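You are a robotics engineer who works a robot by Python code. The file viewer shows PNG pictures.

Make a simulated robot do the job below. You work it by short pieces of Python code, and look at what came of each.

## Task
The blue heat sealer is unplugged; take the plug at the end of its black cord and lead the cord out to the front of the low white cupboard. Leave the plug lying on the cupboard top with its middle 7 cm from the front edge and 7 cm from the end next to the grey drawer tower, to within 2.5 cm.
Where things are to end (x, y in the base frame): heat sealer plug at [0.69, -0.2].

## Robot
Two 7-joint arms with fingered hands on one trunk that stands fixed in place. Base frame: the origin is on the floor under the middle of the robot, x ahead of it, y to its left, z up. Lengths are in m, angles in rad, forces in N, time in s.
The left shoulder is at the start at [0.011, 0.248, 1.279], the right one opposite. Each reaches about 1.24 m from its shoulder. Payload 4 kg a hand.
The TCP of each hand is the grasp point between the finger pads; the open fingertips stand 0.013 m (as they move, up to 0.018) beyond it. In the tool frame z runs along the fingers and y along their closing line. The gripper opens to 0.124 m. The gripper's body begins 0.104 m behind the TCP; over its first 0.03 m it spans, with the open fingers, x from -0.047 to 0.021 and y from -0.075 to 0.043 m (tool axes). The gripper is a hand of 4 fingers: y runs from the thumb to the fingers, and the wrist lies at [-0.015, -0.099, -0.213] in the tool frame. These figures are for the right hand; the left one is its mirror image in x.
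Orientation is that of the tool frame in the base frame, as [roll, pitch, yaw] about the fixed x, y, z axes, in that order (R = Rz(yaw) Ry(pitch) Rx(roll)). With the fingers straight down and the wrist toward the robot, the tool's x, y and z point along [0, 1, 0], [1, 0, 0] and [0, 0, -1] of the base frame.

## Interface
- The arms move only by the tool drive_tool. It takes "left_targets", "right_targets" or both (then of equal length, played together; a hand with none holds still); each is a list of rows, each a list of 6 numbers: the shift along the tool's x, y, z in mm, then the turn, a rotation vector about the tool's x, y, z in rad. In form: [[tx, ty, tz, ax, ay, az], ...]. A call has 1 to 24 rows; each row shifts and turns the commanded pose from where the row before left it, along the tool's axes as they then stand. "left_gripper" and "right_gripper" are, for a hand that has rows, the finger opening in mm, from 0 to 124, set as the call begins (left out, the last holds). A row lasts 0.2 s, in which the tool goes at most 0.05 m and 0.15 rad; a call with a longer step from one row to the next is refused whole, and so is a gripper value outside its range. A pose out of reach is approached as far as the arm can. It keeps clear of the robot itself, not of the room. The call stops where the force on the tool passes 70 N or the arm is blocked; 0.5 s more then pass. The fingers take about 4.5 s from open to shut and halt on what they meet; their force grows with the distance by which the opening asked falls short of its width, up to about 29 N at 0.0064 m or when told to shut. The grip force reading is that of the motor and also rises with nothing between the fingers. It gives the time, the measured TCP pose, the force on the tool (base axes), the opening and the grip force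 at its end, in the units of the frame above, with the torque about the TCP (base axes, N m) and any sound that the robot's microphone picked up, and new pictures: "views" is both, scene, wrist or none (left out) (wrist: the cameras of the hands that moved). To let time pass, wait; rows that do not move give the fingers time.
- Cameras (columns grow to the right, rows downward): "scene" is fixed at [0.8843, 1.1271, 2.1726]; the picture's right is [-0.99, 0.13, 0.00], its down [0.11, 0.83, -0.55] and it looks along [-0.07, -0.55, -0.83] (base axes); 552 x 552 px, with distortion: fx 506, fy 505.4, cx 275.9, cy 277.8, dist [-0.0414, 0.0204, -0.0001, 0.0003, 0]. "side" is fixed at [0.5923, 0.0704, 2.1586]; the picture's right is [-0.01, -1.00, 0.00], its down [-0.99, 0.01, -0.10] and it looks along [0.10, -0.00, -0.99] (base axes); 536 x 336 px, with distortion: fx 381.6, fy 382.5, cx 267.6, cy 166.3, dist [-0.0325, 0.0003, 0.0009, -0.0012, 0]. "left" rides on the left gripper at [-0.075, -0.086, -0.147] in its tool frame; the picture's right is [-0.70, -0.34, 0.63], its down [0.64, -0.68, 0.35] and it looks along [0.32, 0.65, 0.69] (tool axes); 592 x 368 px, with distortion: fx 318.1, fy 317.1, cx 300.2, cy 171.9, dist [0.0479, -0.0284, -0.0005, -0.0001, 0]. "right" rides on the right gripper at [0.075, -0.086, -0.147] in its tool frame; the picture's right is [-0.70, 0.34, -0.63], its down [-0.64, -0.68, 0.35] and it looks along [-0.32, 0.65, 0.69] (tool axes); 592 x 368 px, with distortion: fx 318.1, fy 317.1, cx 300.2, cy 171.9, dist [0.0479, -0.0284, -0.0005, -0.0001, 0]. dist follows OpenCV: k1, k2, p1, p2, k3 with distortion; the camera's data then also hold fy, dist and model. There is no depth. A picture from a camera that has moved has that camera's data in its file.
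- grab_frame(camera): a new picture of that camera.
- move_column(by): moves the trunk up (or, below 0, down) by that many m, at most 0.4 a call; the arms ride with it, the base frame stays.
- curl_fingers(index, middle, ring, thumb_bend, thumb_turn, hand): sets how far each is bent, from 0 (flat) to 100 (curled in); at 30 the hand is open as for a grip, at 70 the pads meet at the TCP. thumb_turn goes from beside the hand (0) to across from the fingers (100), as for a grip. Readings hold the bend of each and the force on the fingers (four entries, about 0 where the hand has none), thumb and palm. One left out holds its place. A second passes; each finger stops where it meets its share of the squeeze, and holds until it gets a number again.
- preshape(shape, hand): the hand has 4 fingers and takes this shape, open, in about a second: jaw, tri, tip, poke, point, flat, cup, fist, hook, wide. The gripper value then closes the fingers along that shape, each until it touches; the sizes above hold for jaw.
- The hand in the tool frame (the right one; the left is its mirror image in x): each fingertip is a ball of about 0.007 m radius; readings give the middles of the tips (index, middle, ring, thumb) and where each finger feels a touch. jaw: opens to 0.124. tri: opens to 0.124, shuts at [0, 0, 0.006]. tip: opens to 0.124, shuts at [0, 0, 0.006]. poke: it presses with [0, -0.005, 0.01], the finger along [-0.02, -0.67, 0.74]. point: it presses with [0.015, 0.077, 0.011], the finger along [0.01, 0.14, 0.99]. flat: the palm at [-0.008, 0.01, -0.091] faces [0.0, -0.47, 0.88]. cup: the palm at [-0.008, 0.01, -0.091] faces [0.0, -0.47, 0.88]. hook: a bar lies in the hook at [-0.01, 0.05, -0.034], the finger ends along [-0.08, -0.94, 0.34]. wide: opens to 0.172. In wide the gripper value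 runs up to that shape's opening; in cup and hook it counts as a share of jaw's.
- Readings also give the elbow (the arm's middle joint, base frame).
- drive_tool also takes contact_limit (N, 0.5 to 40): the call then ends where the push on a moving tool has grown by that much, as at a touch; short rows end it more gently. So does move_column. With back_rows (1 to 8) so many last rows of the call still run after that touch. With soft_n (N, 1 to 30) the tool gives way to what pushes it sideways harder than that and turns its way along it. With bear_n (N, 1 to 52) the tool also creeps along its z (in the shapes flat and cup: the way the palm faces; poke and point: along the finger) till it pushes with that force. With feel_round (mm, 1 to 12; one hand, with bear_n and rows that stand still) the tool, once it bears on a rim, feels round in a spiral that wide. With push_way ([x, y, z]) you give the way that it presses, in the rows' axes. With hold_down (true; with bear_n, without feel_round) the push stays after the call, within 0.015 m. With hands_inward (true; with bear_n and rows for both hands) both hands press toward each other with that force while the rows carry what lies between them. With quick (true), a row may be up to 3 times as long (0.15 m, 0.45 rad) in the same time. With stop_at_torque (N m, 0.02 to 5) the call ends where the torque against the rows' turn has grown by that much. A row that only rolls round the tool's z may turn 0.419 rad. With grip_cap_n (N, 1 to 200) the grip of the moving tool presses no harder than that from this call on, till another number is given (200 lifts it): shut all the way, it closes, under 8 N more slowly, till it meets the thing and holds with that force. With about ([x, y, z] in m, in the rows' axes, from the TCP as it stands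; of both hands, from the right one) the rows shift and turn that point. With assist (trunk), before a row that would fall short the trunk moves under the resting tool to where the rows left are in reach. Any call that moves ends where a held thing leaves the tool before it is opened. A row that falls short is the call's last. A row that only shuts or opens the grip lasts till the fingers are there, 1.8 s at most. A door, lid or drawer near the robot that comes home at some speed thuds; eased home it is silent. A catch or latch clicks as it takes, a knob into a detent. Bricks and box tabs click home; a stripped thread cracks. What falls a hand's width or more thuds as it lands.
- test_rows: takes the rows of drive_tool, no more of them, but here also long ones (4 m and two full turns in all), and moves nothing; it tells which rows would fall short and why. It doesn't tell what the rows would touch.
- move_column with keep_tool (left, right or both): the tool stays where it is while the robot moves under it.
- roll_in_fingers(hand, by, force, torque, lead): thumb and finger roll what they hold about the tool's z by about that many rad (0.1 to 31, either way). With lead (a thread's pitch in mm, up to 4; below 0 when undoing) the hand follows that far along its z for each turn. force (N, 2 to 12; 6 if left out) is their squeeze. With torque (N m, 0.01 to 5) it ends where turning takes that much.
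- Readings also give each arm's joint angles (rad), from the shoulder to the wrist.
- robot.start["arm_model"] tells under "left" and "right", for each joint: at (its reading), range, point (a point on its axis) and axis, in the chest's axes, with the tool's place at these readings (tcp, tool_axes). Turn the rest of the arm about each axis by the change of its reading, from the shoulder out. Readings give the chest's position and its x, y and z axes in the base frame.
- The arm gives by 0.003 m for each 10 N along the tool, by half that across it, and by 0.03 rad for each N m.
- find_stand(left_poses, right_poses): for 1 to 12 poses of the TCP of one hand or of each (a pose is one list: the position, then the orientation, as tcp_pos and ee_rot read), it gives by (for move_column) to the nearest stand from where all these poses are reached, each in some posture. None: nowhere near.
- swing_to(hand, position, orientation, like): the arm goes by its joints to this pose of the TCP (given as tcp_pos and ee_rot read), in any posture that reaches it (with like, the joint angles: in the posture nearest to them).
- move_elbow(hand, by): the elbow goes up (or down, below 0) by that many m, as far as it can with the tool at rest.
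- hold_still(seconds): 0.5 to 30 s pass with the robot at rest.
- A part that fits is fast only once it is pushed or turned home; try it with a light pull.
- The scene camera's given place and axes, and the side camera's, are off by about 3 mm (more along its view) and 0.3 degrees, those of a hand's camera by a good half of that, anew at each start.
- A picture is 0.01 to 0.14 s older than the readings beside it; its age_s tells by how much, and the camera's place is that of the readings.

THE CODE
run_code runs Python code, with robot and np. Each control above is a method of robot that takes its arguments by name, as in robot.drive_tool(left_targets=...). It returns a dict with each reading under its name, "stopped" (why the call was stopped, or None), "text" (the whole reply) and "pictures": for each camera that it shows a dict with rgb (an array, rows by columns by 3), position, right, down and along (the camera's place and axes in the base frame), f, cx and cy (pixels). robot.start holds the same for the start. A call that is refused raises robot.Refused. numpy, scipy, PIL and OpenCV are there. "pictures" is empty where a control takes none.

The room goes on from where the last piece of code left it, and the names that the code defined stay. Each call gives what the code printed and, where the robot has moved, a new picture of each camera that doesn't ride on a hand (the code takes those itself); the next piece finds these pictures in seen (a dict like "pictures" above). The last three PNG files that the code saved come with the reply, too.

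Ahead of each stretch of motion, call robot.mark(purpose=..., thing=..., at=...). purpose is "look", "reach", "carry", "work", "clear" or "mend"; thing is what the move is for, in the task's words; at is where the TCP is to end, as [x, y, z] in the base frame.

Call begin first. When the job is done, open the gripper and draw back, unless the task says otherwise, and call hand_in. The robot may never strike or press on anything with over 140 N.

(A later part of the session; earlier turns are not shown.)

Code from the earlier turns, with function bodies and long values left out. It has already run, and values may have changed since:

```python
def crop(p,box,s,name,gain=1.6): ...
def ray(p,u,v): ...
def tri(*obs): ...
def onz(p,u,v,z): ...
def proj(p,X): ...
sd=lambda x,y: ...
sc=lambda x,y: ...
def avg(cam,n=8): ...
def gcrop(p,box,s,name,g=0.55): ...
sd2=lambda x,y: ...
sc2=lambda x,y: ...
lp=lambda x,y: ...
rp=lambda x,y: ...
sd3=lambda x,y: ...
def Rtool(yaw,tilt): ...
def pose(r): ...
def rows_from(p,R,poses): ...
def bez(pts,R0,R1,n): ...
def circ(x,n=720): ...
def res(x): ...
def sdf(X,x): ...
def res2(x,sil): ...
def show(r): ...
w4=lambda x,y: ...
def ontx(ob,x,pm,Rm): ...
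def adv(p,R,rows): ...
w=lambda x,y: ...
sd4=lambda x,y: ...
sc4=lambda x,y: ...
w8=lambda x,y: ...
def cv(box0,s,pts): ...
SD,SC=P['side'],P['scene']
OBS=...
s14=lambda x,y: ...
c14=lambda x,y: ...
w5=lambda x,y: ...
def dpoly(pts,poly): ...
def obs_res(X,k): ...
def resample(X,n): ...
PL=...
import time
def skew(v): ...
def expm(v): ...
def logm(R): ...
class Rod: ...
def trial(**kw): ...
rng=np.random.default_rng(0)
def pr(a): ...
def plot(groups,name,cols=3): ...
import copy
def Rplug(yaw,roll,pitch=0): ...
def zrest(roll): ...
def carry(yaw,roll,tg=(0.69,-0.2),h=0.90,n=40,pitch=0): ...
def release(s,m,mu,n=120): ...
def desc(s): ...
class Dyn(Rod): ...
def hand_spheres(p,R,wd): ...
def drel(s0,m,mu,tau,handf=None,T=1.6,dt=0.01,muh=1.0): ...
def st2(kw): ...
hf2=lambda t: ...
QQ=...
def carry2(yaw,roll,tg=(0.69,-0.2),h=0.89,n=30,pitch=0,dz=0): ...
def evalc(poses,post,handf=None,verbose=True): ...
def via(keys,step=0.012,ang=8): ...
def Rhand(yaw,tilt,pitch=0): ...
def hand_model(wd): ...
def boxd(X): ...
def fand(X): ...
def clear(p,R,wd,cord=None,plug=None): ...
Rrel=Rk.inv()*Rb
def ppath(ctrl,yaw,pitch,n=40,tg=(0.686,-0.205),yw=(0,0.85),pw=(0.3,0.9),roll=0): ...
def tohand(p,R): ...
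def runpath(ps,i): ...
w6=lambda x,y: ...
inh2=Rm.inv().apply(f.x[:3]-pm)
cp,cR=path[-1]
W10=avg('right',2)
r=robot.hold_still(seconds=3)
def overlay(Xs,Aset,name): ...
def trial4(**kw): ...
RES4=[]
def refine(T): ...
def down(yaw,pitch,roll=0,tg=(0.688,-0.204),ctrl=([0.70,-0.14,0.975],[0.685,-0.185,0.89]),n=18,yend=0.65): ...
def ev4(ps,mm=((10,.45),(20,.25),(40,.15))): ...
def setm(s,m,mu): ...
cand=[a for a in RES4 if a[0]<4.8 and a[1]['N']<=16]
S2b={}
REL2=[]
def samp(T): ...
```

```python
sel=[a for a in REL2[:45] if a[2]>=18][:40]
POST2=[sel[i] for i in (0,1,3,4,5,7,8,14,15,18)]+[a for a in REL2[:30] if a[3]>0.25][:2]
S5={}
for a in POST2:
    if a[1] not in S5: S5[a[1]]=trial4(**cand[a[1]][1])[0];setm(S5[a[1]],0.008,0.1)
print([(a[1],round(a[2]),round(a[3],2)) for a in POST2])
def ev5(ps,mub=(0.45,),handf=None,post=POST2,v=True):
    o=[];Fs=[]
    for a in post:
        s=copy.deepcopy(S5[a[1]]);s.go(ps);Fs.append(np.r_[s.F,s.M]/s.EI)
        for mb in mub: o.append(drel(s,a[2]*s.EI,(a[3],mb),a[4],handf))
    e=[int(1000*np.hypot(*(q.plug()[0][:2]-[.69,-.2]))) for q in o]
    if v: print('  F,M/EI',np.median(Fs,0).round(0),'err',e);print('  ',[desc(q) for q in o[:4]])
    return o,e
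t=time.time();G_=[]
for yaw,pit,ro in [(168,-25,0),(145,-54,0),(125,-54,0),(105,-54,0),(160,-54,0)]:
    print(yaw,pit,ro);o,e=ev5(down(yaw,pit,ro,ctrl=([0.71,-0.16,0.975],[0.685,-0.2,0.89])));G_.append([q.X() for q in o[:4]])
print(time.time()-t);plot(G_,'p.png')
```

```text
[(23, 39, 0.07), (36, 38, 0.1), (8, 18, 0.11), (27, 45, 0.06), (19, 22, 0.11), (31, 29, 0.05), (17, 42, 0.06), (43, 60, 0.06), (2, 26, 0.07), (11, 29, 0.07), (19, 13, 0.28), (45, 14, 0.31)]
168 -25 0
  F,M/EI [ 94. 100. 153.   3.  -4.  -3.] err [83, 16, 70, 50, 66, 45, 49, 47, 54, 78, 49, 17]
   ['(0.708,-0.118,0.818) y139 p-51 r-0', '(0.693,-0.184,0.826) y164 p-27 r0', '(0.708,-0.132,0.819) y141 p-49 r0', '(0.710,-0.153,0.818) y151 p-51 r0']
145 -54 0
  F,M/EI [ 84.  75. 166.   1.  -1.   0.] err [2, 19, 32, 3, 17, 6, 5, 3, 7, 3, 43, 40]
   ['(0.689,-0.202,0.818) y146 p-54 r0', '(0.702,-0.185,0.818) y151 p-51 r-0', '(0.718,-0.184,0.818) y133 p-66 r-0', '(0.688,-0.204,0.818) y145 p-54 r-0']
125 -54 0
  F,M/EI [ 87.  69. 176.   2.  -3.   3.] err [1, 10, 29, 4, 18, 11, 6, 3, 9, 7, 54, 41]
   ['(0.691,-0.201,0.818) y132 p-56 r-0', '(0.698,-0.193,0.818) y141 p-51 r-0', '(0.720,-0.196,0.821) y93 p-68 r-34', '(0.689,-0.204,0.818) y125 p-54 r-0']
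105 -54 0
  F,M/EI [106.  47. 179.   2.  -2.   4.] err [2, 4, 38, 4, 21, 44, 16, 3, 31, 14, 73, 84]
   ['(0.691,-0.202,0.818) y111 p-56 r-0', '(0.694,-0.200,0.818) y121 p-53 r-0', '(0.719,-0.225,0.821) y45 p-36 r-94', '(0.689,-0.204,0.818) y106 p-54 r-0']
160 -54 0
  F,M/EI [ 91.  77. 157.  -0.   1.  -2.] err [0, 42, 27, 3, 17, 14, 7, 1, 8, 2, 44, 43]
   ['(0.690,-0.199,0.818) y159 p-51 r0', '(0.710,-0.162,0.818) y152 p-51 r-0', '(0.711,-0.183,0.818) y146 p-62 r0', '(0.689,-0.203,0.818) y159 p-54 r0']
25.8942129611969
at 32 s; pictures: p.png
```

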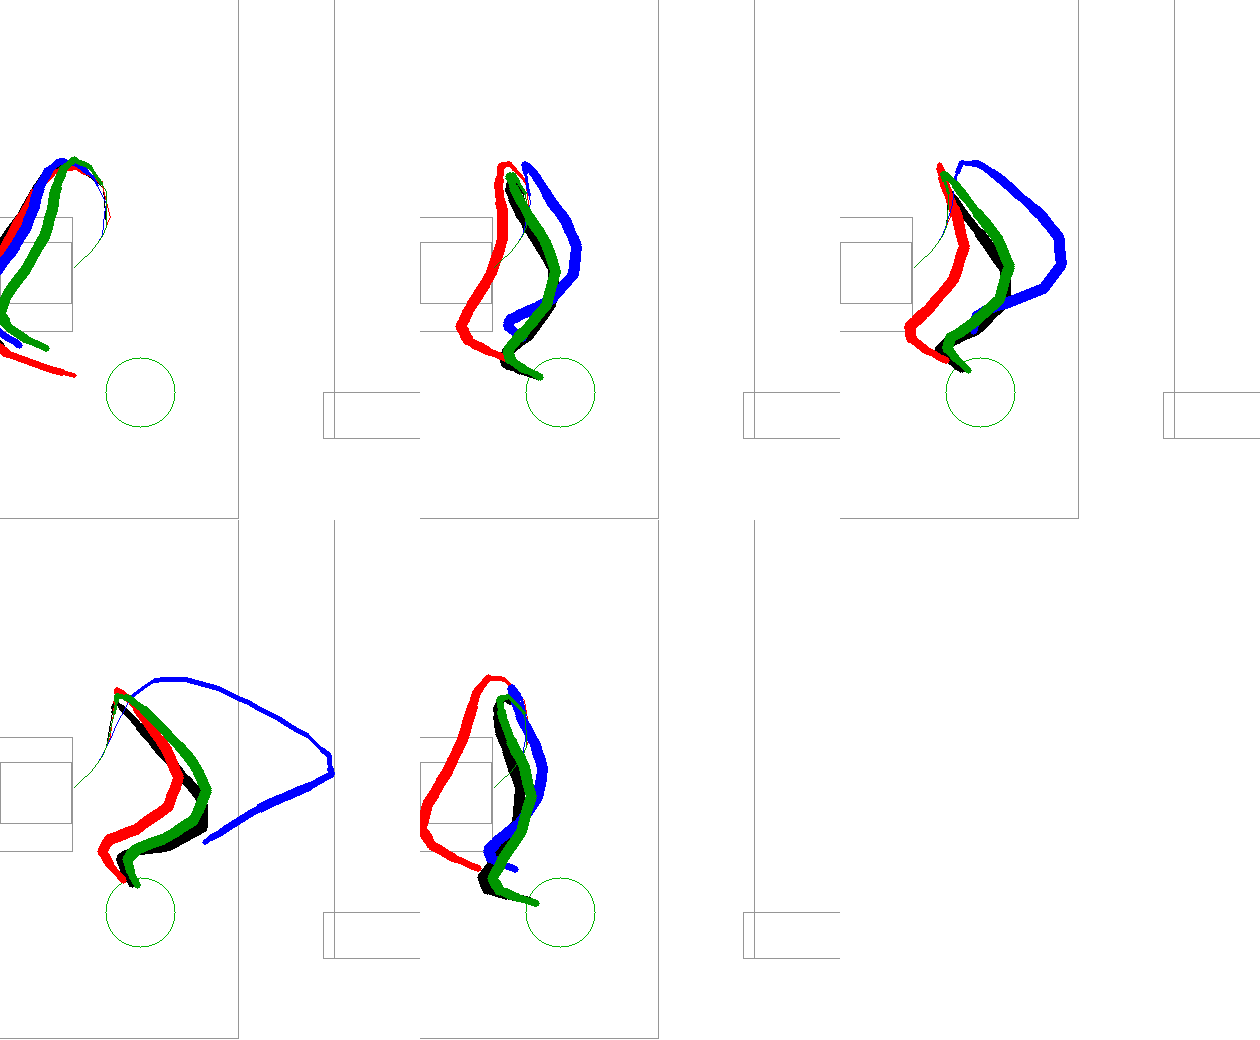

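```python
def relax(o,post=POST2):
    out=[]
    for q,a in zip(o,post):
        q=copy.deepcopy(q);q.Mf*=0.15;out.append(drel(q,q.m,(a[3],0.45),0.15,T=2.0))
    print('   relaxed',[int(1000*np.hypot(*(q.plug()[0][:2]-[.69,-.2]))) for q in out],[desc(q) for q in out[:4]]);return out
t=time.time();G_=[]
for yaw,pit,ro in [(135,-54,0),(25,0,-90),(50,0,-90)]:
    print(yaw,pit,ro);ps_=down(yaw,pit,ro,ctrl=([0.71,-0.18,0.975],[0.685,-0.21,0.89]));o,e=ev5(ps_);G_.append([q.X() for q in o[:4]]);relax(o[:8])
print(time.time()-t);plot(G_,'p.png')
for yaw in (110,120,130,140,150):
    for pit in (-45,-54):
        p,R=down(yaw,pit)[-1];q,Q=tohand(p,R);print(yaw,pit,clear(q,Q,0.06),'cam',(q+Q.apply([.075,-.086,-.147])).round(3),'wrist',(q+Q.apply([-.015,-.099,-.213])).round(3))
```

```text
135 -54 0
  F,M/EI [ 84.  67. 175.   2.  -2.   1.] err [1, 11, 31, 3, 18, 8, 5, 3, 9, 6, 39, 42]
   ['(0.690,-0.202,0.818) y138 p-55 r0', '(0.698,-0.192,0.818) y146 p-51 r-0', '(0.720,-0.189,0.819) y118 p-68 r-8', '(0.689,-0.204,0.818) y135 p-54 r-0']
   relaxed [13, 40, 135, 11, 252, 65, 34, 3] ['(0.700,-0.191,0.818) y148 p-51 r-0', '(0.721,-0.174,0.818) y166 p-51 r-1', '(0.826,-0.206,0.821) y17 p-21 r-59', '(0.701,-0.201,0.819) y108 p-58 r-9']
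25 0 -90
  F,M/EI [ 103. -113.  223.    1.   -7.   -1.] err [14, 21, 25, 11, 16, 28, 11, 7, 24, 18, 20, 46]
   ['(0.691,-0.215,0.816) y23 p0 r-112', '(0.685,-0.221,0.817) y22 p8 r-138', '(0.700,-0.224,0.818) y20 p9 r-119', '(0.690,-0.211,0.815) y22 p0 r-106']
   relaxed [37, 31, 76, 27, 49, 54, 27, 11] ['(0.677,-0.236,0.814) y21 p24 r-180', '(0.676,-0.228,0.812) y20 p13 r-180', '(0.695,-0.276,0.815) y37 p40 r-176', '(0.675,-0.223,0.811) y18 p11 r-180']
50 0 -90
  F,M/EI [  54. -198.  218.    1.   -7.  -15.] err [20, 27, 26, 17, 20, 25, 17, 14, 23, 24, 29, 55]
   ['(0.691,-0.220,0.816) y36 p0 r-126', '(0.683,-0.226,0.813) y31 p8 r-168', '(0.702,-0.223,0.816) y31 p1 r-125', '(0.689,-0.217,0.816) y34 p0 r-124']
   relaxed [37, 29, 81, 25, 47, 53, 25, 20] ['(0.681,-0.236,0.813) y23 p21 r-180', '(0.683,-0.229,0.812) y23 p13 r-180', '(0.698,-0.281,0.792) y46 p39 r166', '(0.681,-0.223,0.811) y20 p11 r-180']
28.027570962905884
110 -45 {'top': 8, 'sealer': 45, 'tower': 36, 'fan': 144, 'wall': 333} cam [ 0.593 -0.354  0.887] wrist [ 0.632 -0.362  0.992]
110 -54 {'top': 7, 'sealer': 46, 'tower': 26, 'fan': 167, 'wall': 332} cam [ 0.584 -0.357  0.862] wrist [ 0.608 -0.371  0.971]
120 -45 {'top': 8, 'sealer': 50, 'tower': 17, 'fan': 117, 'wall': 327} cam [ 0.62  -0.369  0.887] wrist [ 0.66  -0.369  0.992]
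120 -54 {'top': 7, 'sealer': 51, 'tower': 16, 'fan': 137, 'wall': 326} cam [ 0.613 -0.373  0.862] wrist [ 0.638 -0.382  0.971]
130 -45 {'top': 8, 'sealer': 56, 'tower': -11, 'fan': 93, 'wall': 313} cam [ 0.65  -0.378  0.887] wrist [ 0.689 -0.371  0.992]
130 -54 {'top': 7, 'sealer': 57, 'tower': -6, 'fan': 109, 'wall': 320} cam [ 0.643 -0.384  0.862] wrist [ 0.67  -0.388  0.971]
140 -45 {'top': 8, 'sealer': 61, 'tower': -15, 'fan': 73, 'wall': 284} cam [ 0.68  -0.382  0.887] wrist [ 0.718 -0.369  0.992]
140 -54 {'top': 7, 'sealer': 62, 'tower': -38, 'fan': 84, 'wall': 300} cam [ 0.675 -0.389  0.862] wrist [ 0.702 -0.388  0.971]
150 -45 {'top': 8, 'sealer': 60, 'tower': -15, 'fan': 60, 'wall': 256} cam [ 0.712 -0.381  0.887] wrist [ 0.746 -0.361  0.992]
150 -54 {'top': 7, 'sealer': 59, 'tower': -40, 'fan': 66, 'wall': 268} cam [ 0.707 -0.388  0.862] wrist [ 0.734 -0.383  0.971]
at 32 s; pictures: p.png
```

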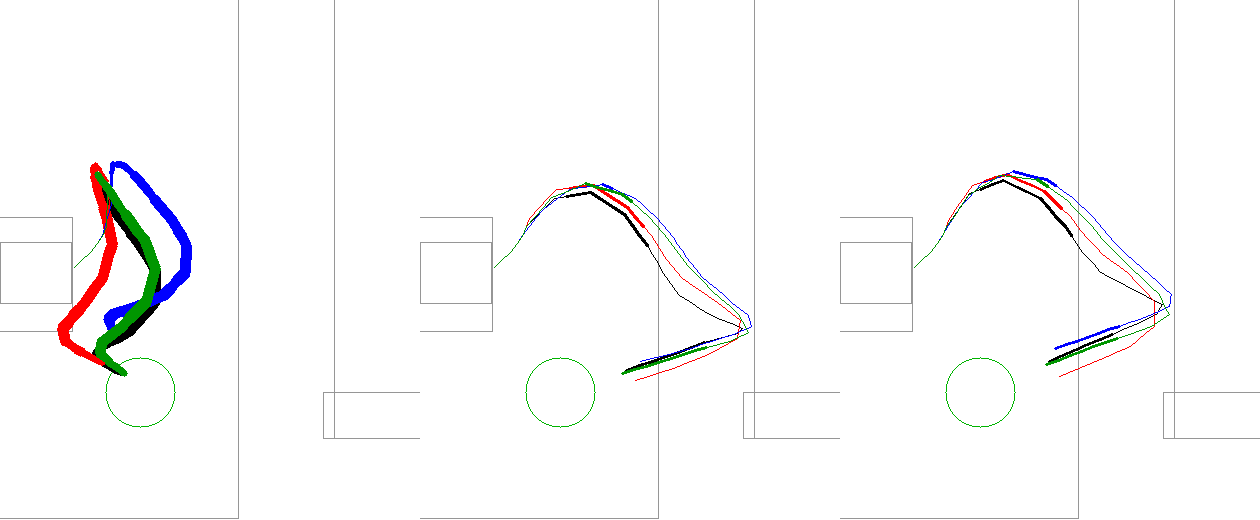

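```python
def hf(p,R,wmax=0.06):
    q,Q=tohand(p,R);q=q+Q.apply([0,0.002,0])
    return lambda t: hand_spheres(q,Q,min(wmax,0.039+0.027*t)) if t<0.9 else None
t=time.time()
for yaw,pit in [(115,-53),(122,-40),(130,-32),(145,-32)]:
    ps_=down(yaw,pit,0,tg=(0.686,-0.203),ctrl=([0.71,-0.15,0.975],[0.683,-0.19,0.89]));print(yaw,pit,clear(*tohand(*ps_[-1]),0.06));o,e=ev5(ps_,handf=hf(*ps_[-1]))
    if time.time()-t>45: break
print(time.time()-t)
```

```text
115 -53 {'top': 7, 'sealer': 50, 'tower': 23, 'fan': 152, 'wall': 331}
  F,M/EI [ 93.  67. 178.   2.  -3.   4.] err [0, 8, 27, 2, 20, 44, 5, 2, 9, 6, 59, 49]
   ['(0.691,-0.200,0.818) y125 p-56 r-0', '(0.697,-0.194,0.818) y135 p-51 r-0', '(0.717,-0.207,0.822) y66 p-61 r-66', '(0.689,-0.202,0.818) y120 p-55 r-0']
122 -40 {'top': 9, 'sealer': 52, 'tower': 13, 'fan': 104, 'wall': 325}
  F,M/EI [ 75.  83. 142.   3.  -8.   5.] err [20, 31, 53, 15, 39, 31, 23, 8, 28, 21, 47, 38]
   ['(0.705,-0.186,0.818) y132 p-54 r0', '(0.712,-0.178,0.818) y131 p-51 r-0', '(0.738,-0.177,0.818) y116 p-64 r-0', '(0.704,-0.193,0.818) y127 p-53 r-0']
130 -32 {'top': 11, 'sealer': 52, 'tower': 19, 'fan': 78, 'wall': 283}
  F,M/EI [ 69.  97. 146.   3.  -9.   5.] err [39, 39, 38, 30, 38, 36, 32, 22, 38, 36, 38, 34]
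   ['(0.714,-0.169,0.818) y139 p-53 r0', '(0.711,-0.166,0.818) y142 p-51 r0', '(0.718,-0.173,0.818) y128 p-54 r-1', '(0.714,-0.181,0.818) y132 p-52 r0']
145 -32 {'top': 11, 'sealer': 55, 'tower': 19, 'fan': 64, 'wall': 248}
  F,M/EI [ 76. 100. 145.   3.  -7.   2.] err [47, 45, 41, 34, 40, 60, 33, 26, 40, 43, 40, 40]
   ['(0.709,-0.156,0.818) y141 p-51 r0', '(0.710,-0.160,0.819) y143 p-48 r-0', '(0.713,-0.165,0.818) y139 p-53 r2', '(0.712,-0.174,0.818) y142 p-51 r0']
22.223928689956665
at 32 s; pictures: none, as the robot has not moved
```

```python
POST3=[(0,12,35,0.1,0.05),(0,22,45,0.1,0.1),(0,26,30,0.1,0.05),(0,29,35,0.15,0.05),(0,32,40,0.1,0.1),(0,37,25,0.15,0.05),(0,0,35,0.1,0.05),(0,10,35,0.1,0.05)]
for a in POST3:
    if a[1] not in S5: S5[a[1]]=trial4(**cand[a[1]][1])[0];setm(S5[a[1]],0.008,0.1)
t=time.time()
for yaw,pit in [(116,-53),(130,-53),(145,-53)]:
    ps_=down(yaw,pit,0,tg=(0.685,-0.203),ctrl=([0.71,-0.15,0.975],[0.683,-0.19,0.89]));print(yaw,pit);o,e=ev5(ps_,mub=(0.45,0.8),post=POST3)
    if time.time()-t>45: break
print(time.time()-t)
```

```text
116 -53
  F,M/EI [ 96.  27. 141.   4.  -2.   1.] err [29, 29, 4, 2, 28, 28, 7, 4, 27, 27, 16, 16, 5, 5, 8, 8]
   ['(0.699,-0.228,0.820) y49 p-31 r-90', '(0.694,-0.229,0.820) y50 p-30 r-91', '(0.694,-0.202,0.818) y107 p-60 r-2', '(0.690,-0.203,0.818) y107 p-59 r-2']
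130 -53
  F,M/EI [ 89.  49. 138.   3.  -1.   1.] err [7, 2, 1, 2, 18, 18, 15, 1, 12, 10, 10, 2, 5, 5, 3, 1]
   ['(0.697,-0.200,0.818) y116 p-57 r-1', '(0.692,-0.201,0.818) y117 p-55 r-1', '(0.692,-0.201,0.818) y126 p-60 r-0', '(0.688,-0.202,0.818) y127 p-59 r-0']
145 -53
  F,M/EI [ 89.  64. 132.   1.  -0.  -0.] err [5, 0, 4, 5, 7, 1, 37, 11, 4, 1, 13, 3, 5, 5, 2, 1]
   ['(0.695,-0.197,0.818) y134 p-53 r-0', '(0.691,-0.200,0.818) y136 p-52 r-0', '(0.686,-0.202,0.818) y145 p-53 r-0', '(0.685,-0.203,0.818) y145 p-53 r-0']
18.552714586257935
at 32 s; pictures: none, as the robot has not moved
```

```python
def down2(yaw):
    a=down(yaw,-29,0,tg=(0.684,-0.2055),ctrl=([0.71,-0.155,0.975],[0.683,-0.2,0.89]),n=14,yend=0.7)
    b=[(np.array([0.684+.0025*u,-0.2055+.0025*u,0.799-Rplug(yaw,0,-29-23*u).apply(QQ)[:,2].min()]),Rplug(yaw,0,-29-23*u)) for u in (.25,.5,.75,1)]
    return a,b
t=time.time()
for yaw in (130,140):
    a,b=down2(yaw);print(yaw,clear(*tohand(a[-1][0]-[0,0,0.011],Rplug(yaw,3,-29)),0.05))
    o,e=ev5(a+b,mub=(0.55,),post=POST2+POST3)
print(time.time()-t)
print('tower top',tri(sd3(307,240),sc(96,81)),tri(sd3(281,780),rp(37,192),sc(692,72)))
gcrop(W10,(220,180,340,300),6,'w.png',0.45)
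```

```text
130 {'top': 3, 'sealer': 50, 'tower': 20, 'fan': 87, 'wall': 287}
  F,M/EI [114.  79. 143.  -0.   2.   2.] err [3, 28, 21, 4, 15, 7, 4, 2, 6, 3, 42, 35, 5, 3, 7, 32, 6, 10, 4, 3]
   ['(0.691,-0.196,0.818) y141 p-51 r0', '(0.708,-0.178,0.818) y144 p-51 r-0', '(0.710,-0.191,0.818) y124 p-60 r-1', '(0.687,-0.203,0.818) y130 p-52 r-0']
140 {'top': 3, 'sealer': 52, 'tower': 20, 'fan': 78, 'wall': 265}
  F,M/EI [111.  87. 140.  -1.   2.   1.] err [8, 38, 18, 4, 15, 3, 1, 3, 4, 4, 39, 39, 5, 2, 6, 37, 4, 17, 3, 3]
   ['(0.694,-0.193,0.818) y149 p-51 r0', '(0.712,-0.168,0.818) y146 p-51 r0', '(0.706,-0.191,0.818) y134 p-59 r-0', '(0.687,-0.203,0.818) y140 p-52 r-0']
16.287106037139893
tower top (array([ 1.0314, -0.3623,  0.8802]), [0.0005, 0.0005]) (array([ 0.6601, -0.3267,  0.878 ]), [0.0036, 0.0015, 0.0027])
at 32 s; pictures: w.png
```

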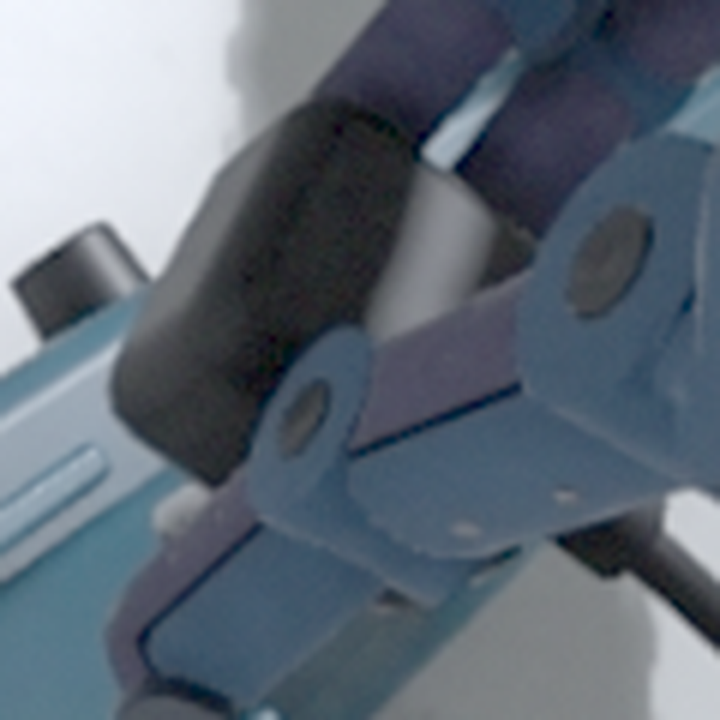

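```python
pm,Rm=pose(r);off=cp-pm;print(off)
ps_=down(130,-30,3,tg=(0.684,-0.2055),ctrl=([0.71,-0.155,0.975],[0.683,-0.2,0.89]),n=13,yend=0.7)
ps_=[(p+np.array([0,0,0.004])*(i+1)/13,R) for i,(p,R) in enumerate(ps_)]
hp2=[tohand(*q) for q in ps_]
for (p,R),(q,Q) in list(zip(ps_,hp2))[::2]: print(q.round(3),clear(q,Q,0.04),int(1000*boxd(p+R.apply(QQ))[:,[1,4,5]].min()))
path=[(q+off,Q) for q,Q in hp2]
rows=rows_from(cp,cR,path);tx=robot.test_rows(right_targets=rows)['text'];print(tx)
if 'every row is in reach' in tx:
    robot.mark(purpose='carry',thing='heat sealer plug',at=(hp2[-1][0]-[0,0,0.012]).round(3).tolist())
    r=robot.drive_tool(right_targets=rows,views='wrist');cp,cR=path[-1];show(r)
    W11=avg('right',2);gcrop(W11,(0,0,592,368),2,'w.png',0.6)
    A11={c:avg(c,3) for c in ['side','scene']}
    gcrop(A11['side'],(300,110,420,230),8,'a.png');gcrop(A11['scene'],(195,105,315,225),8,'b.png')
```

```text
[ 0.00151189 -0.00210322 -0.00502052]
[ 0.749 -0.146  0.981] {'top': 167, 'sealer': 58, 'tower': 183, 'fan': 92, 'wall': 172} 47
[ 0.731 -0.157  0.97 ] {'top': 155, 'sealer': 59, 'tower': 169, 'fan': 83, 'wall': 199} 45
[ 0.714 -0.173  0.945] {'top': 131, 'sealer': 55, 'tower': 144, 'fan': 73, 'wall': 227} 42
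[ 0.7   -0.188  0.912] {'top': 98, 'sealer': 56, 'tower': 119, 'fan': 68, 'wall': 251} 41
[ 0.692 -0.201  0.877] {'top': 64, 'sealer': 50, 'tower': 89, 'fan': 70, 'wall': 270} 41
[ 0.689 -0.208  0.848] {'top': 35, 'sealer': 54, 'tower': 52, 'fan': 78, 'wall': 286} 39
[ 0.688 -0.21   0.831] {'top': 18, 'sealer': 55, 'tower': 33, 'fan': 83, 'wall': 289} 41
every row is in reach
right fingertips at the last pose, as now bent (base frame): [[0.664, -0.194, 0.823], [0.678, -0.183, 0.83], [0.69, -0.223, 0.912], [0.707, -0.227, 0.821]]
stopped None
time_s: 35.4
right_tcp_pos: [0.6878, -0.2113, 0.8308]
right_ee_rot: [3.075, 0.378, -2.447]
right_force: [1.3, -1.4, 0.9]
right_ft_torque: [0.05, -0.05, -0.02]
right_grip_width: 0.0388
right_grip_force: 10.0
right_shape: tri
right_bend: [56.0, 56.0, 100.0, 58.0, 100.0]
right_finger forces: [5.1, 4.8, 0.0, 0.0, 10.5, 0.0]
right_fingertips: [[0.0098, 0.0286, 0.0058], [-0.0083, 0.0287, 0.005], [-0.0239, -0.0055, -0.0794], [0.0011, -0.0262, 0.0082]]
right_touch: [[0.0103, 0.023, 0.0037], [-0.0087, 0.0226, 0.0049], -, [0.0033, -0.0107, -0.011]]
right_joint angles: [0.646, 0.675, -0.649, 1.621, 1.646, -1.541, -1.799]
right_elbow: [0.2853, -0.5532, 0.9583]
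right joints allow a turn about the tool's z of: [3.491, -1.571]
at 35 s; pictures: scene, side, w.png, a.png, b.png
```

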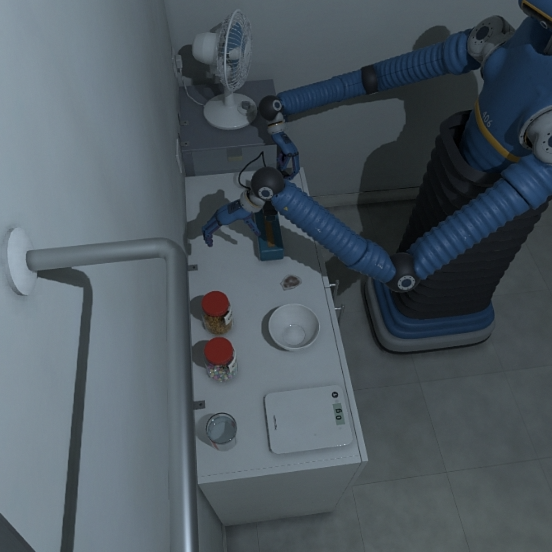

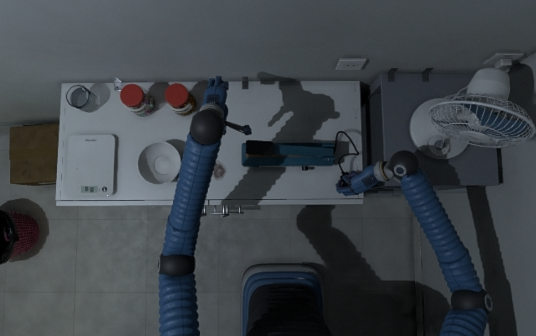

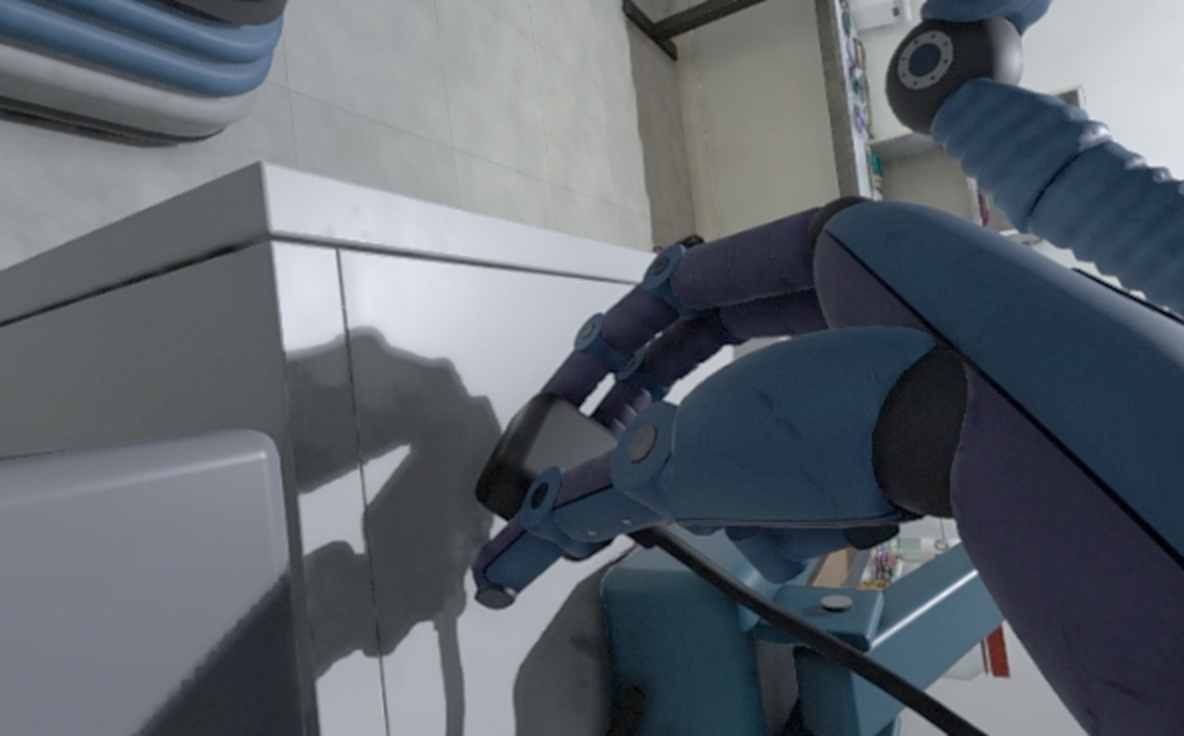

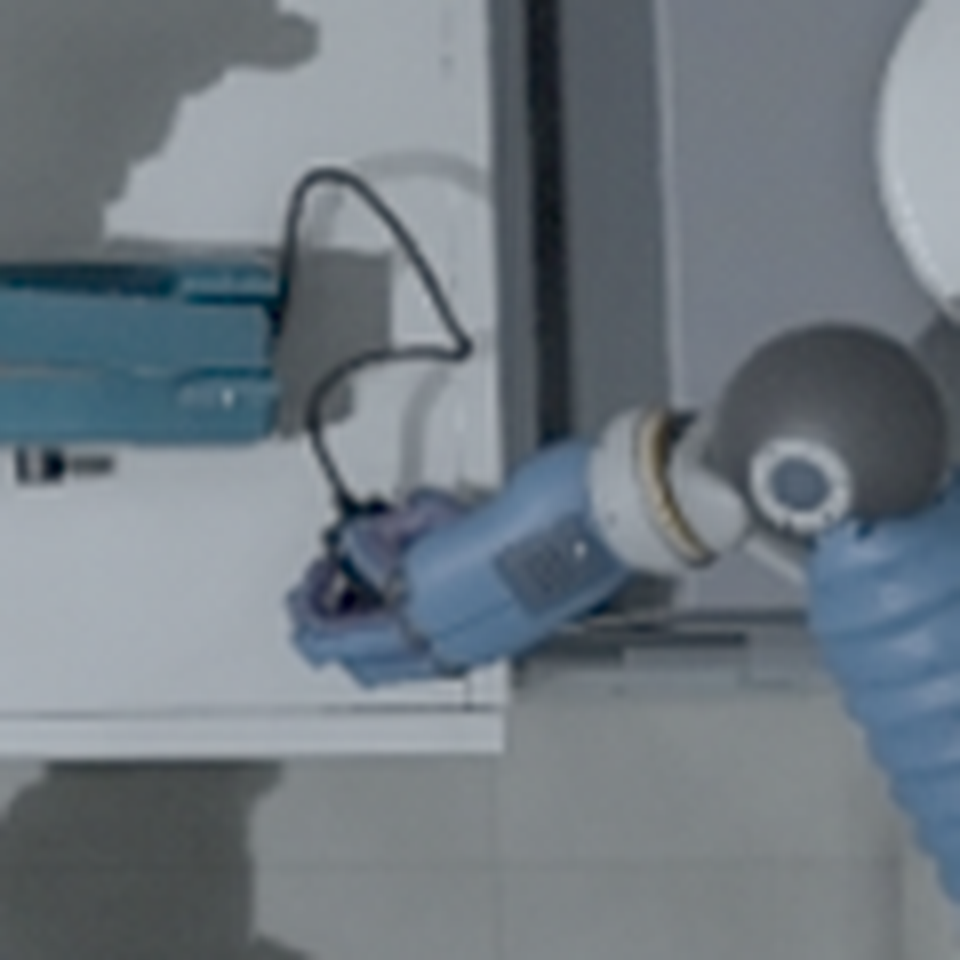

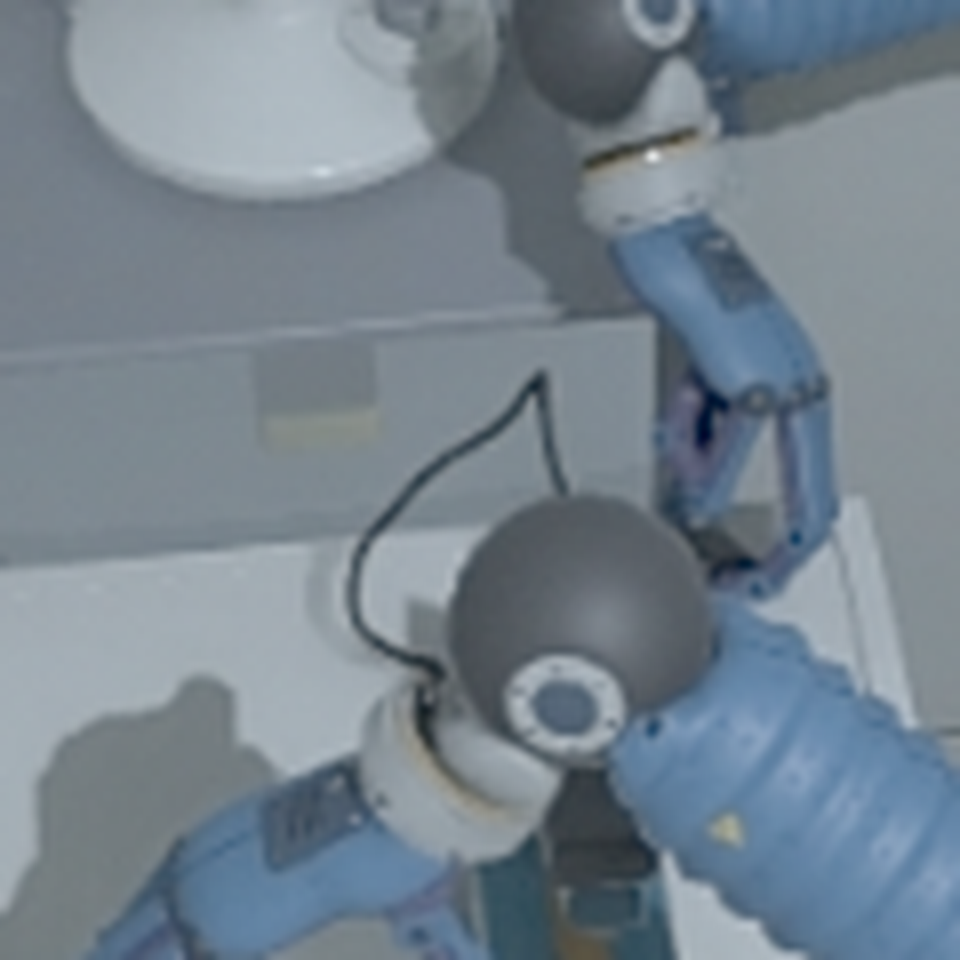

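```python
pm,Rm=pose(r)
OBS[5]=[(SD,cv((300,110),8,[(283,300),(290,240),(300,190),(325,173),(365,190),(400,235),(435,295),(467,347),(420,353),(370,358),(330,380),(312,420),(325,460),(345,498)])),
(SC,cv((195,105),8,[(435,667),(385,648),(355,610),(358,555),(390,515),(435,465),(495,430),(541,375),(548,430),(563,488)])),
(W11,cv((0,0),2,[(668,545),(720,580),(800,627),(890,680),(965,730),(633,695),(622,730)]))]
PL[5]=(pm+Rm.apply(inh2),Rm*Rrel);H5=ps_[:-1]+[PL[5]]
w=lambda x,y:(W11,(x+.5)/2-.5,(y+.5)/2-.5)
print('cam',W11['position'],'tower corner',tri(w(270,440),rp(37,192)),'cupboard corner',onz(*w(272,240),0.797),tri(w(262,162),sd(797,922),sc(800,222)))
def trial5(**kw):
    s,o=trial4(**kw);setm(s,0.008,0.1);s.go(H5);s.hist.append((s.X(),s.F.copy(),s.M.copy(),s.Eel));return s,np.r_[o,round(1000*np.sqrt((obs_res(s.X(),5)**2).mean()),1)]
RES5=[];t=time.time()
for a in cand:
    s,o=trial5(**a[1]);RES5.append((float(np.sqrt((o**2).mean())),a[1],o,s.hist))
    if time.time()-t>50: break
RES5.sort(key=lambda a:a[0])
def pr5(a): print(round(a[0],1),{k:round(float(v),5) for k,v in a[1].items()},'Mf/EI',round(a[1]['Mf']/a[1]['EI'],1),a[2],(a[3][-1][1]/a[1]['EI']).round(0),(a[3][-1][2]/a[1]['EI']).round(0))
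for a in RES5[:10]: pr5(a)
overlay([a[3][4][0] for a in RES5[:4]],A11,'p.png')
```

```text
cam [ 0.6545 -0.3614  0.9329] tower corner (array([ 0.6576, -0.3287,  0.8846]), [0.001, 0.001]) cupboard corner [ 0.6159 -0.2668  0.797 ] (array([ 0.599 , -0.2674,  0.7976]), [0.0012, 0.0002, 0.001])
7.2 {'N': 12.0, 'fix': 0.02943, 'EI': 0.00055, 'g': 1.38412, 'Mf': 0.00187, 'rho': 0.03, 'muc': 0.67299, 'rest': 1.0} Mf/EI 3.4 [ 2.3  4.9  3.5  6.6 13.2] [ 89.  48. 108.] [ 5. -8.  1.]
7.3 {'N': 15.0, 'fix': 0.0397, 'EI': 0.00033, 'g': 2.55558, 'Mf': 0.0043, 'rho': 0.03, 'muc': 0.29951, 'rest': 1.0} Mf/EI 13.2 [ 4.   3.8  3.3  4.7 14.2] [77. 86. 95.] [  4. -11.   3.]
7.3 {'N': 13.0, 'fix': 0.04749, 'EI': 0.00025, 'g': 3.04318, 'Mf': 0.00502, 'rho': 0.03, 'muc': 0.36786, 'rest': 0.92588} Mf/EI 19.9 [ 4.5  4.4  2.8  4.5 14.1] [ 73. 105.  70.] [  3. -11.   5.]
7.4 {'N': 13.0, 'fix': 0.04353, 'EI': 0.00029, 'g': 2.9109, 'Mf': 0.00538, 'rho': 0.03, 'muc': 0.1, 'rest': 1.0} Mf/EI 18.4 [ 4.3  4.7  3.1  5.3 13.9] [ 65.  84. 103.] [  5. -14.   3.]
7.4 {'N': 15.0, 'fix': 0.03193, 'EI': 0.00045, 'g': 1.6592, 'Mf': 0.0044, 'rho': 0.03, 'muc': 0.22947, 'rest': 0.98849} Mf/EI 9.9 [ 3.1  5.1  2.7  5.2 14.2] [ 73.  66. 109.] [  5. -10.   2.]
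7.4 {'N': 15.0, 'fix': 0.02947, 'EI': 0.00051, 'g': 2.39061, 'Mf': 0.00229, 'rho': 0.03, 'muc': 1.13116, 'rest': 1.0} Mf/EI 4.5 [ 3.   5.4  2.6  5.9 14. ] [ 83.  82. 125.] [  5. -10.   3.]
7.4 {'N': 15.0, 'fix': 0.0352, 'EI': 0.00029, 'g': 1.70508, 'Mf': 0.00376, 'rho': 0.03, 'muc': 0.26887, 'rest': 1.0} Mf/EI 13.0 [ 3.6  3.5  3.1  5.  14.7] [85. 72. 52.] [ 3. -7.  2.]
7.4 {'N': 13.0, 'fix': 0.04924, 'EI': 0.00036, 'g': 2.16863, 'Mf': 0.00438, 'rho': 0.03, 'muc': 0.53569, 'rest': 1.0} Mf/EI 12.3 [ 4.4  4.2  3.4  5.1 14.2] [103.  84.  86.] [ 4. -8.  2.]
7.4 {'N': 15.0, 'fix': 0.02414, 'EI': 0.00047, 'g': 1.51463, 'Mf': 0.00241, 'rho': 0.03, 'muc': 0.20972, 'rest': 1.0} Mf/EI 5.1 [ 2.4  4.9  3.   6.5 14. ] [ 84.  59. 101.] [ 4. -8.  2.]
7.5 {'N': 13.0, 'fix': 0.04232, 'EI': 0.00032, 'g': 2.30711, 'Mf': 0.00619, 'rho': 0.03, 'muc': 0.68395, 'rest': 0.91229} Mf/EI 19.2 [ 3.9  5.6  3.4  5.2 13.9] [ 52.  85. 108.] [  5. -14.   4.]
at 35 s; pictures: p.png
```

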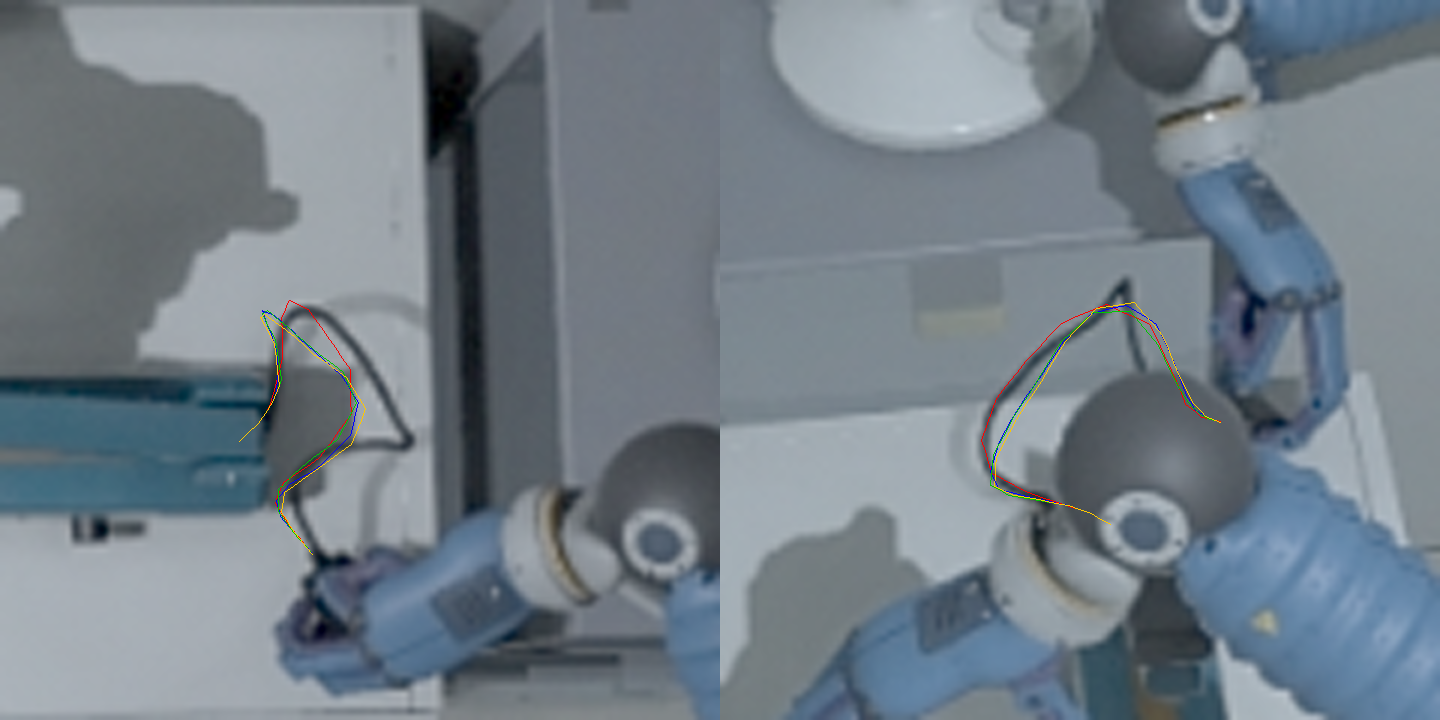

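```python
_init=Rod.__init__;_step=Rod.step
def init2(s,ky=1e3,hard=0.0,**kw):
    _init(s,**kw);s.ky=ky;s.hard=hard;s.phi00=s.phi0.copy()
def step2(s,tg,it=12,mx=0.15):
    _step(s,tg,it,mx)
    if getattr(s,'ky',1e3)<100:
        e=s.kin(s.D)[2]-s.phi0-s.hard*(s.phi0-s.phi00);n=np.linalg.norm(e,axis=1)[:,None]+1e-9;s.phi0=s.phi0+e/n*np.maximum(n-s.ky*s.l,0)/(1+s.hard)
Rod.__init__=init2;Rod.step=step2
def refine5(T,wide):
    t=time.time()
    while time.time()-t<T:
        RES5.sort(key=lambda a:a[0])
        b=dict(RES5[int(rng.integers(0,8))][1]);mf=b['Mf']/b['EI']
        b['N']=int(np.clip(b['N']+rng.integers(-2,3),8,16));b['fix']=float(np.clip(b['fix']+rng.normal()*0.008,0.001,0.08));b['EI']=float(b['EI']*np.exp(rng.normal()*0.4));b['g']=float(b['g']*np.exp(rng.normal()*0.4))
        b['Mf']=float(b['EI']*max(0,mf+rng.normal()*3));b['muc']=float(np.clip(b['muc']+rng.normal()*.2,.1,1.2));b['rest']=float(np.clip(b['rest']+rng.normal()*.12,.3,1.6))
        if wide or 'ky' not in b: b['ky']=float(rng.uniform(3,25));b['hard']=float(10**rng.uniform(-1,0.5));b['Mf']*=rng.uniform(0,1)
        else: b['ky']*=float(np.exp(rng.normal()*.3));b['hard']*=float(np.exp(rng.normal()*.5))
        s,o=trial5(**b);RES5.append((float(np.sqrt((o**2).mean())),b,o,s.hist))
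    RES5.sort(key=lambda a:a[0])
refine5(55,True)
for a in RES5[:6]: pr5(a)
```

```text
5.0 {'N': 14.0, 'fix': 0.02113, 'EI': 0.00052, 'g': 0.95566, 'Mf': 0.00113, 'rho': 0.03, 'muc': 0.75319, 'rest': 1.02506, 'ky': 10.59568, 'hard': 0.36757} Mf/EI 2.2 [4.3 6.3 2.3 5.2 6. ] [ 69. -49.  44.] [ 7. -5. -7.]
5.6 {'N': 16.0, 'fix': 0.01412, 'EI': 0.00043, 'g': 1.6272, 'Mf': 0.0, 'rho': 0.03, 'muc': 0.68857, 'rest': 0.99007, 'ky': 6.42915, 'hard': 0.87675} Mf/EI 0.0 [4.8 7.5 4.3 4.2 6.5] [ 70. -55.  31.] [ 6. -5. -8.]
5.6 {'N': 15.0, 'fix': 0.02307, 'EI': 0.00061, 'g': 1.73478, 'Mf': 0.00079, 'rho': 0.03, 'muc': 1.16901, 'rest': 1.08352, 'ky': 9.59633, 'hard': 0.51443} Mf/EI 1.3 [3.9 5.9 2.6 7.  7.3] [ 51. -65.  89.] [  8. -10.  -9.]
5.7 {'N': 15.0, 'fix': 0.03411, 'EI': 0.00087, 'g': 1.04312, 'Mf': 0.00118, 'rho': 0.03, 'muc': 0.98842, 'rest': 1.10894, 'ky': 6.6989, 'hard': 3.05392} Mf/EI 1.4 [5.1 4.1 4.7 6.  8. ] [ 81. -20. 112.] [ 7. -9. -5.]
5.8 {'N': 15.0, 'fix': 0.0181, 'EI': 0.00044, 'g': 1.37609, 'Mf': 7e-05, 'rho': 0.03, 'muc': 1.02919, 'rest': 1.03044, 'ky': 17.60808, 'hard': 0.13388} Mf/EI 0.2 [3.9 6.7 3.  6.3 7.6] [ 88. -99.  46.] [ 10.  -6. -12.]
5.9 {'N': 16.0, 'fix': 0.01582, 'EI': 0.00052, 'g': 1.47182, 'Mf': 0.0, 'rho': 0.03, 'muc': 1.09894, 'rest': 0.85674, 'ky': 8.78945, 'hard': 0.35939} Mf/EI 0.0 [5.2 5.7 6.6 4.3 7.2] [ 63. -79.  38.] [  7.  -6. -10.]
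at 35 s; pictures: none, as the robot has not moved
```

```python
refine5(57,False)
```

```text
at 35 s; pictures: none, as the robot has not moved
```

```python
refine5(55,False)
for a in RES5[:10]: pr5(a)
overlay([a[3][4][0] for a in RES5[:4]],A11,'p.png')
```

```text
4.5 {'N': 13.0, 'fix': 0.01447, 'EI': 0.00061, 'g': 1.04907, 'Mf': 0.00079, 'rho': 0.03, 'muc': 0.90252, 'rest': 1.04598, 'ky': 12.33462, 'hard': 0.1624} Mf/EI 1.3 [2.8 4.8 2.4 5.2 6.3] [ 70. -69.  55.] [ 8. -6. -9.]
4.8 {'N': 15.0, 'fix': 0.02939, 'EI': 0.00054, 'g': 1.87619, 'Mf': 0.00082, 'rho': 0.03, 'muc': 0.48024, 'rest': 0.96039, 'ky': 10.71743, 'hard': 0.43091} Mf/EI 1.5 [2.3 5.1 2.6 5.  7.3] [ 52. -44.  87.] [  8. -10.  -7.]
5.0 {'N': 16.0, 'fix': 0.04618, 'EI': 0.00051, 'g': 1.91177, 'Mf': 0.00033, 'rho': 0.03, 'muc': 0.73821, 'rest': 0.88669, 'ky': 9.55372, 'hard': 0.27473} Mf/EI 0.6 [4.  5.5 4.9 5.6 4.7] [ 52. -39.  62.] [ 6. -9. -7.]
5.0 {'N': 14.0, 'fix': 0.03959, 'EI': 0.00063, 'g': 1.79631, 'Mf': 0.0008, 'rho': 0.03, 'muc': 0.43351, 'rest': 0.94941, 'ky': 10.29924, 'hard': 0.56054} Mf/EI 1.3 [3.2 4.2 2.5 6.2 7.3] [ 59. -26.  97.] [  7. -10.  -6.]
5.0 {'N': 14.0, 'fix': 0.02113, 'EI': 0.00052, 'g': 0.95566, 'Mf': 0.00113, 'rho': 0.03, 'muc': 0.75319, 'rest': 1.02506, 'ky': 10.59568, 'hard': 0.36757} Mf/EI 2.2 [4.3 6.3 2.3 5.2 6. ] [ 69. -49.  44.] [ 7. -5. -7.]
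5.1 {'N': 11.0, 'fix': 0.0332, 'EI': 0.00098, 'g': 1.22089, 'Mf': 0.0, 'rho': 0.03, 'muc': 0.71217, 'rest': 0.80066, 'ky': 6.07906, 'hard': 0.18261} Mf/EI 0.0 [4.1 4.5 3.5 6.1 6.5] [ 35. -24.  57.] [ 4. -6. -5.]
5.1 {'N': 16.0, 'fix': 0.02052, 'EI': 0.00049, 'g': 1.38236, 'Mf': 0.0, 'rho': 0.03, 'muc': 0.60714, 'rest': 0.96333, 'ky': 7.50195, 'hard': 1.20967} Mf/EI 0.0 [3.9 5.6 2.4 4.4 7.7] [ 74. -43.  57.] [ 7. -7. -6.]
5.1 {'N': 14.0, 'fix': 0.02436, 'EI': 0.00052, 'g': 1.56528, 'Mf': 0.00137, 'rho': 0.03, 'muc': 0.41869, 'rest': 0.87559, 'ky': 8.21972, 'hard': 0.20964} Mf/EI 2.7 [4.5 4.6 5.5 5.  5.9] [ 53. -46.  48.] [ 6. -7. -7.]
5.1 {'N': 14.0, 'fix': 0.0455, 'EI': 0.00069, 'g': 1.49442, 'Mf': 0.00014, 'rho': 0.03, 'muc': 0.74339, 'rest': 0.94787, 'ky': 5.32119, 'hard': 0.31048} Mf/EI 0.2 [4.5 4.4 4.5 6.5 5.5] [36. -8. 45.] [ 3. -6. -3.]
5.2 {'N': 16.0, 'fix': 0.04518, 'EI': 0.00076, 'g': 1.78375, 'Mf': 0.0, 'rho': 0.03, 'muc': 0.42747, 'rest': 0.8094, 'ky': 6.26088, 'hard': 0.4119} Mf/EI 0.0 [3.5 3.3 3.4 5.7 8.1] [44. 16. 69.] [ 3. -8. -1.]
at 35 s; pictures: p.png
```

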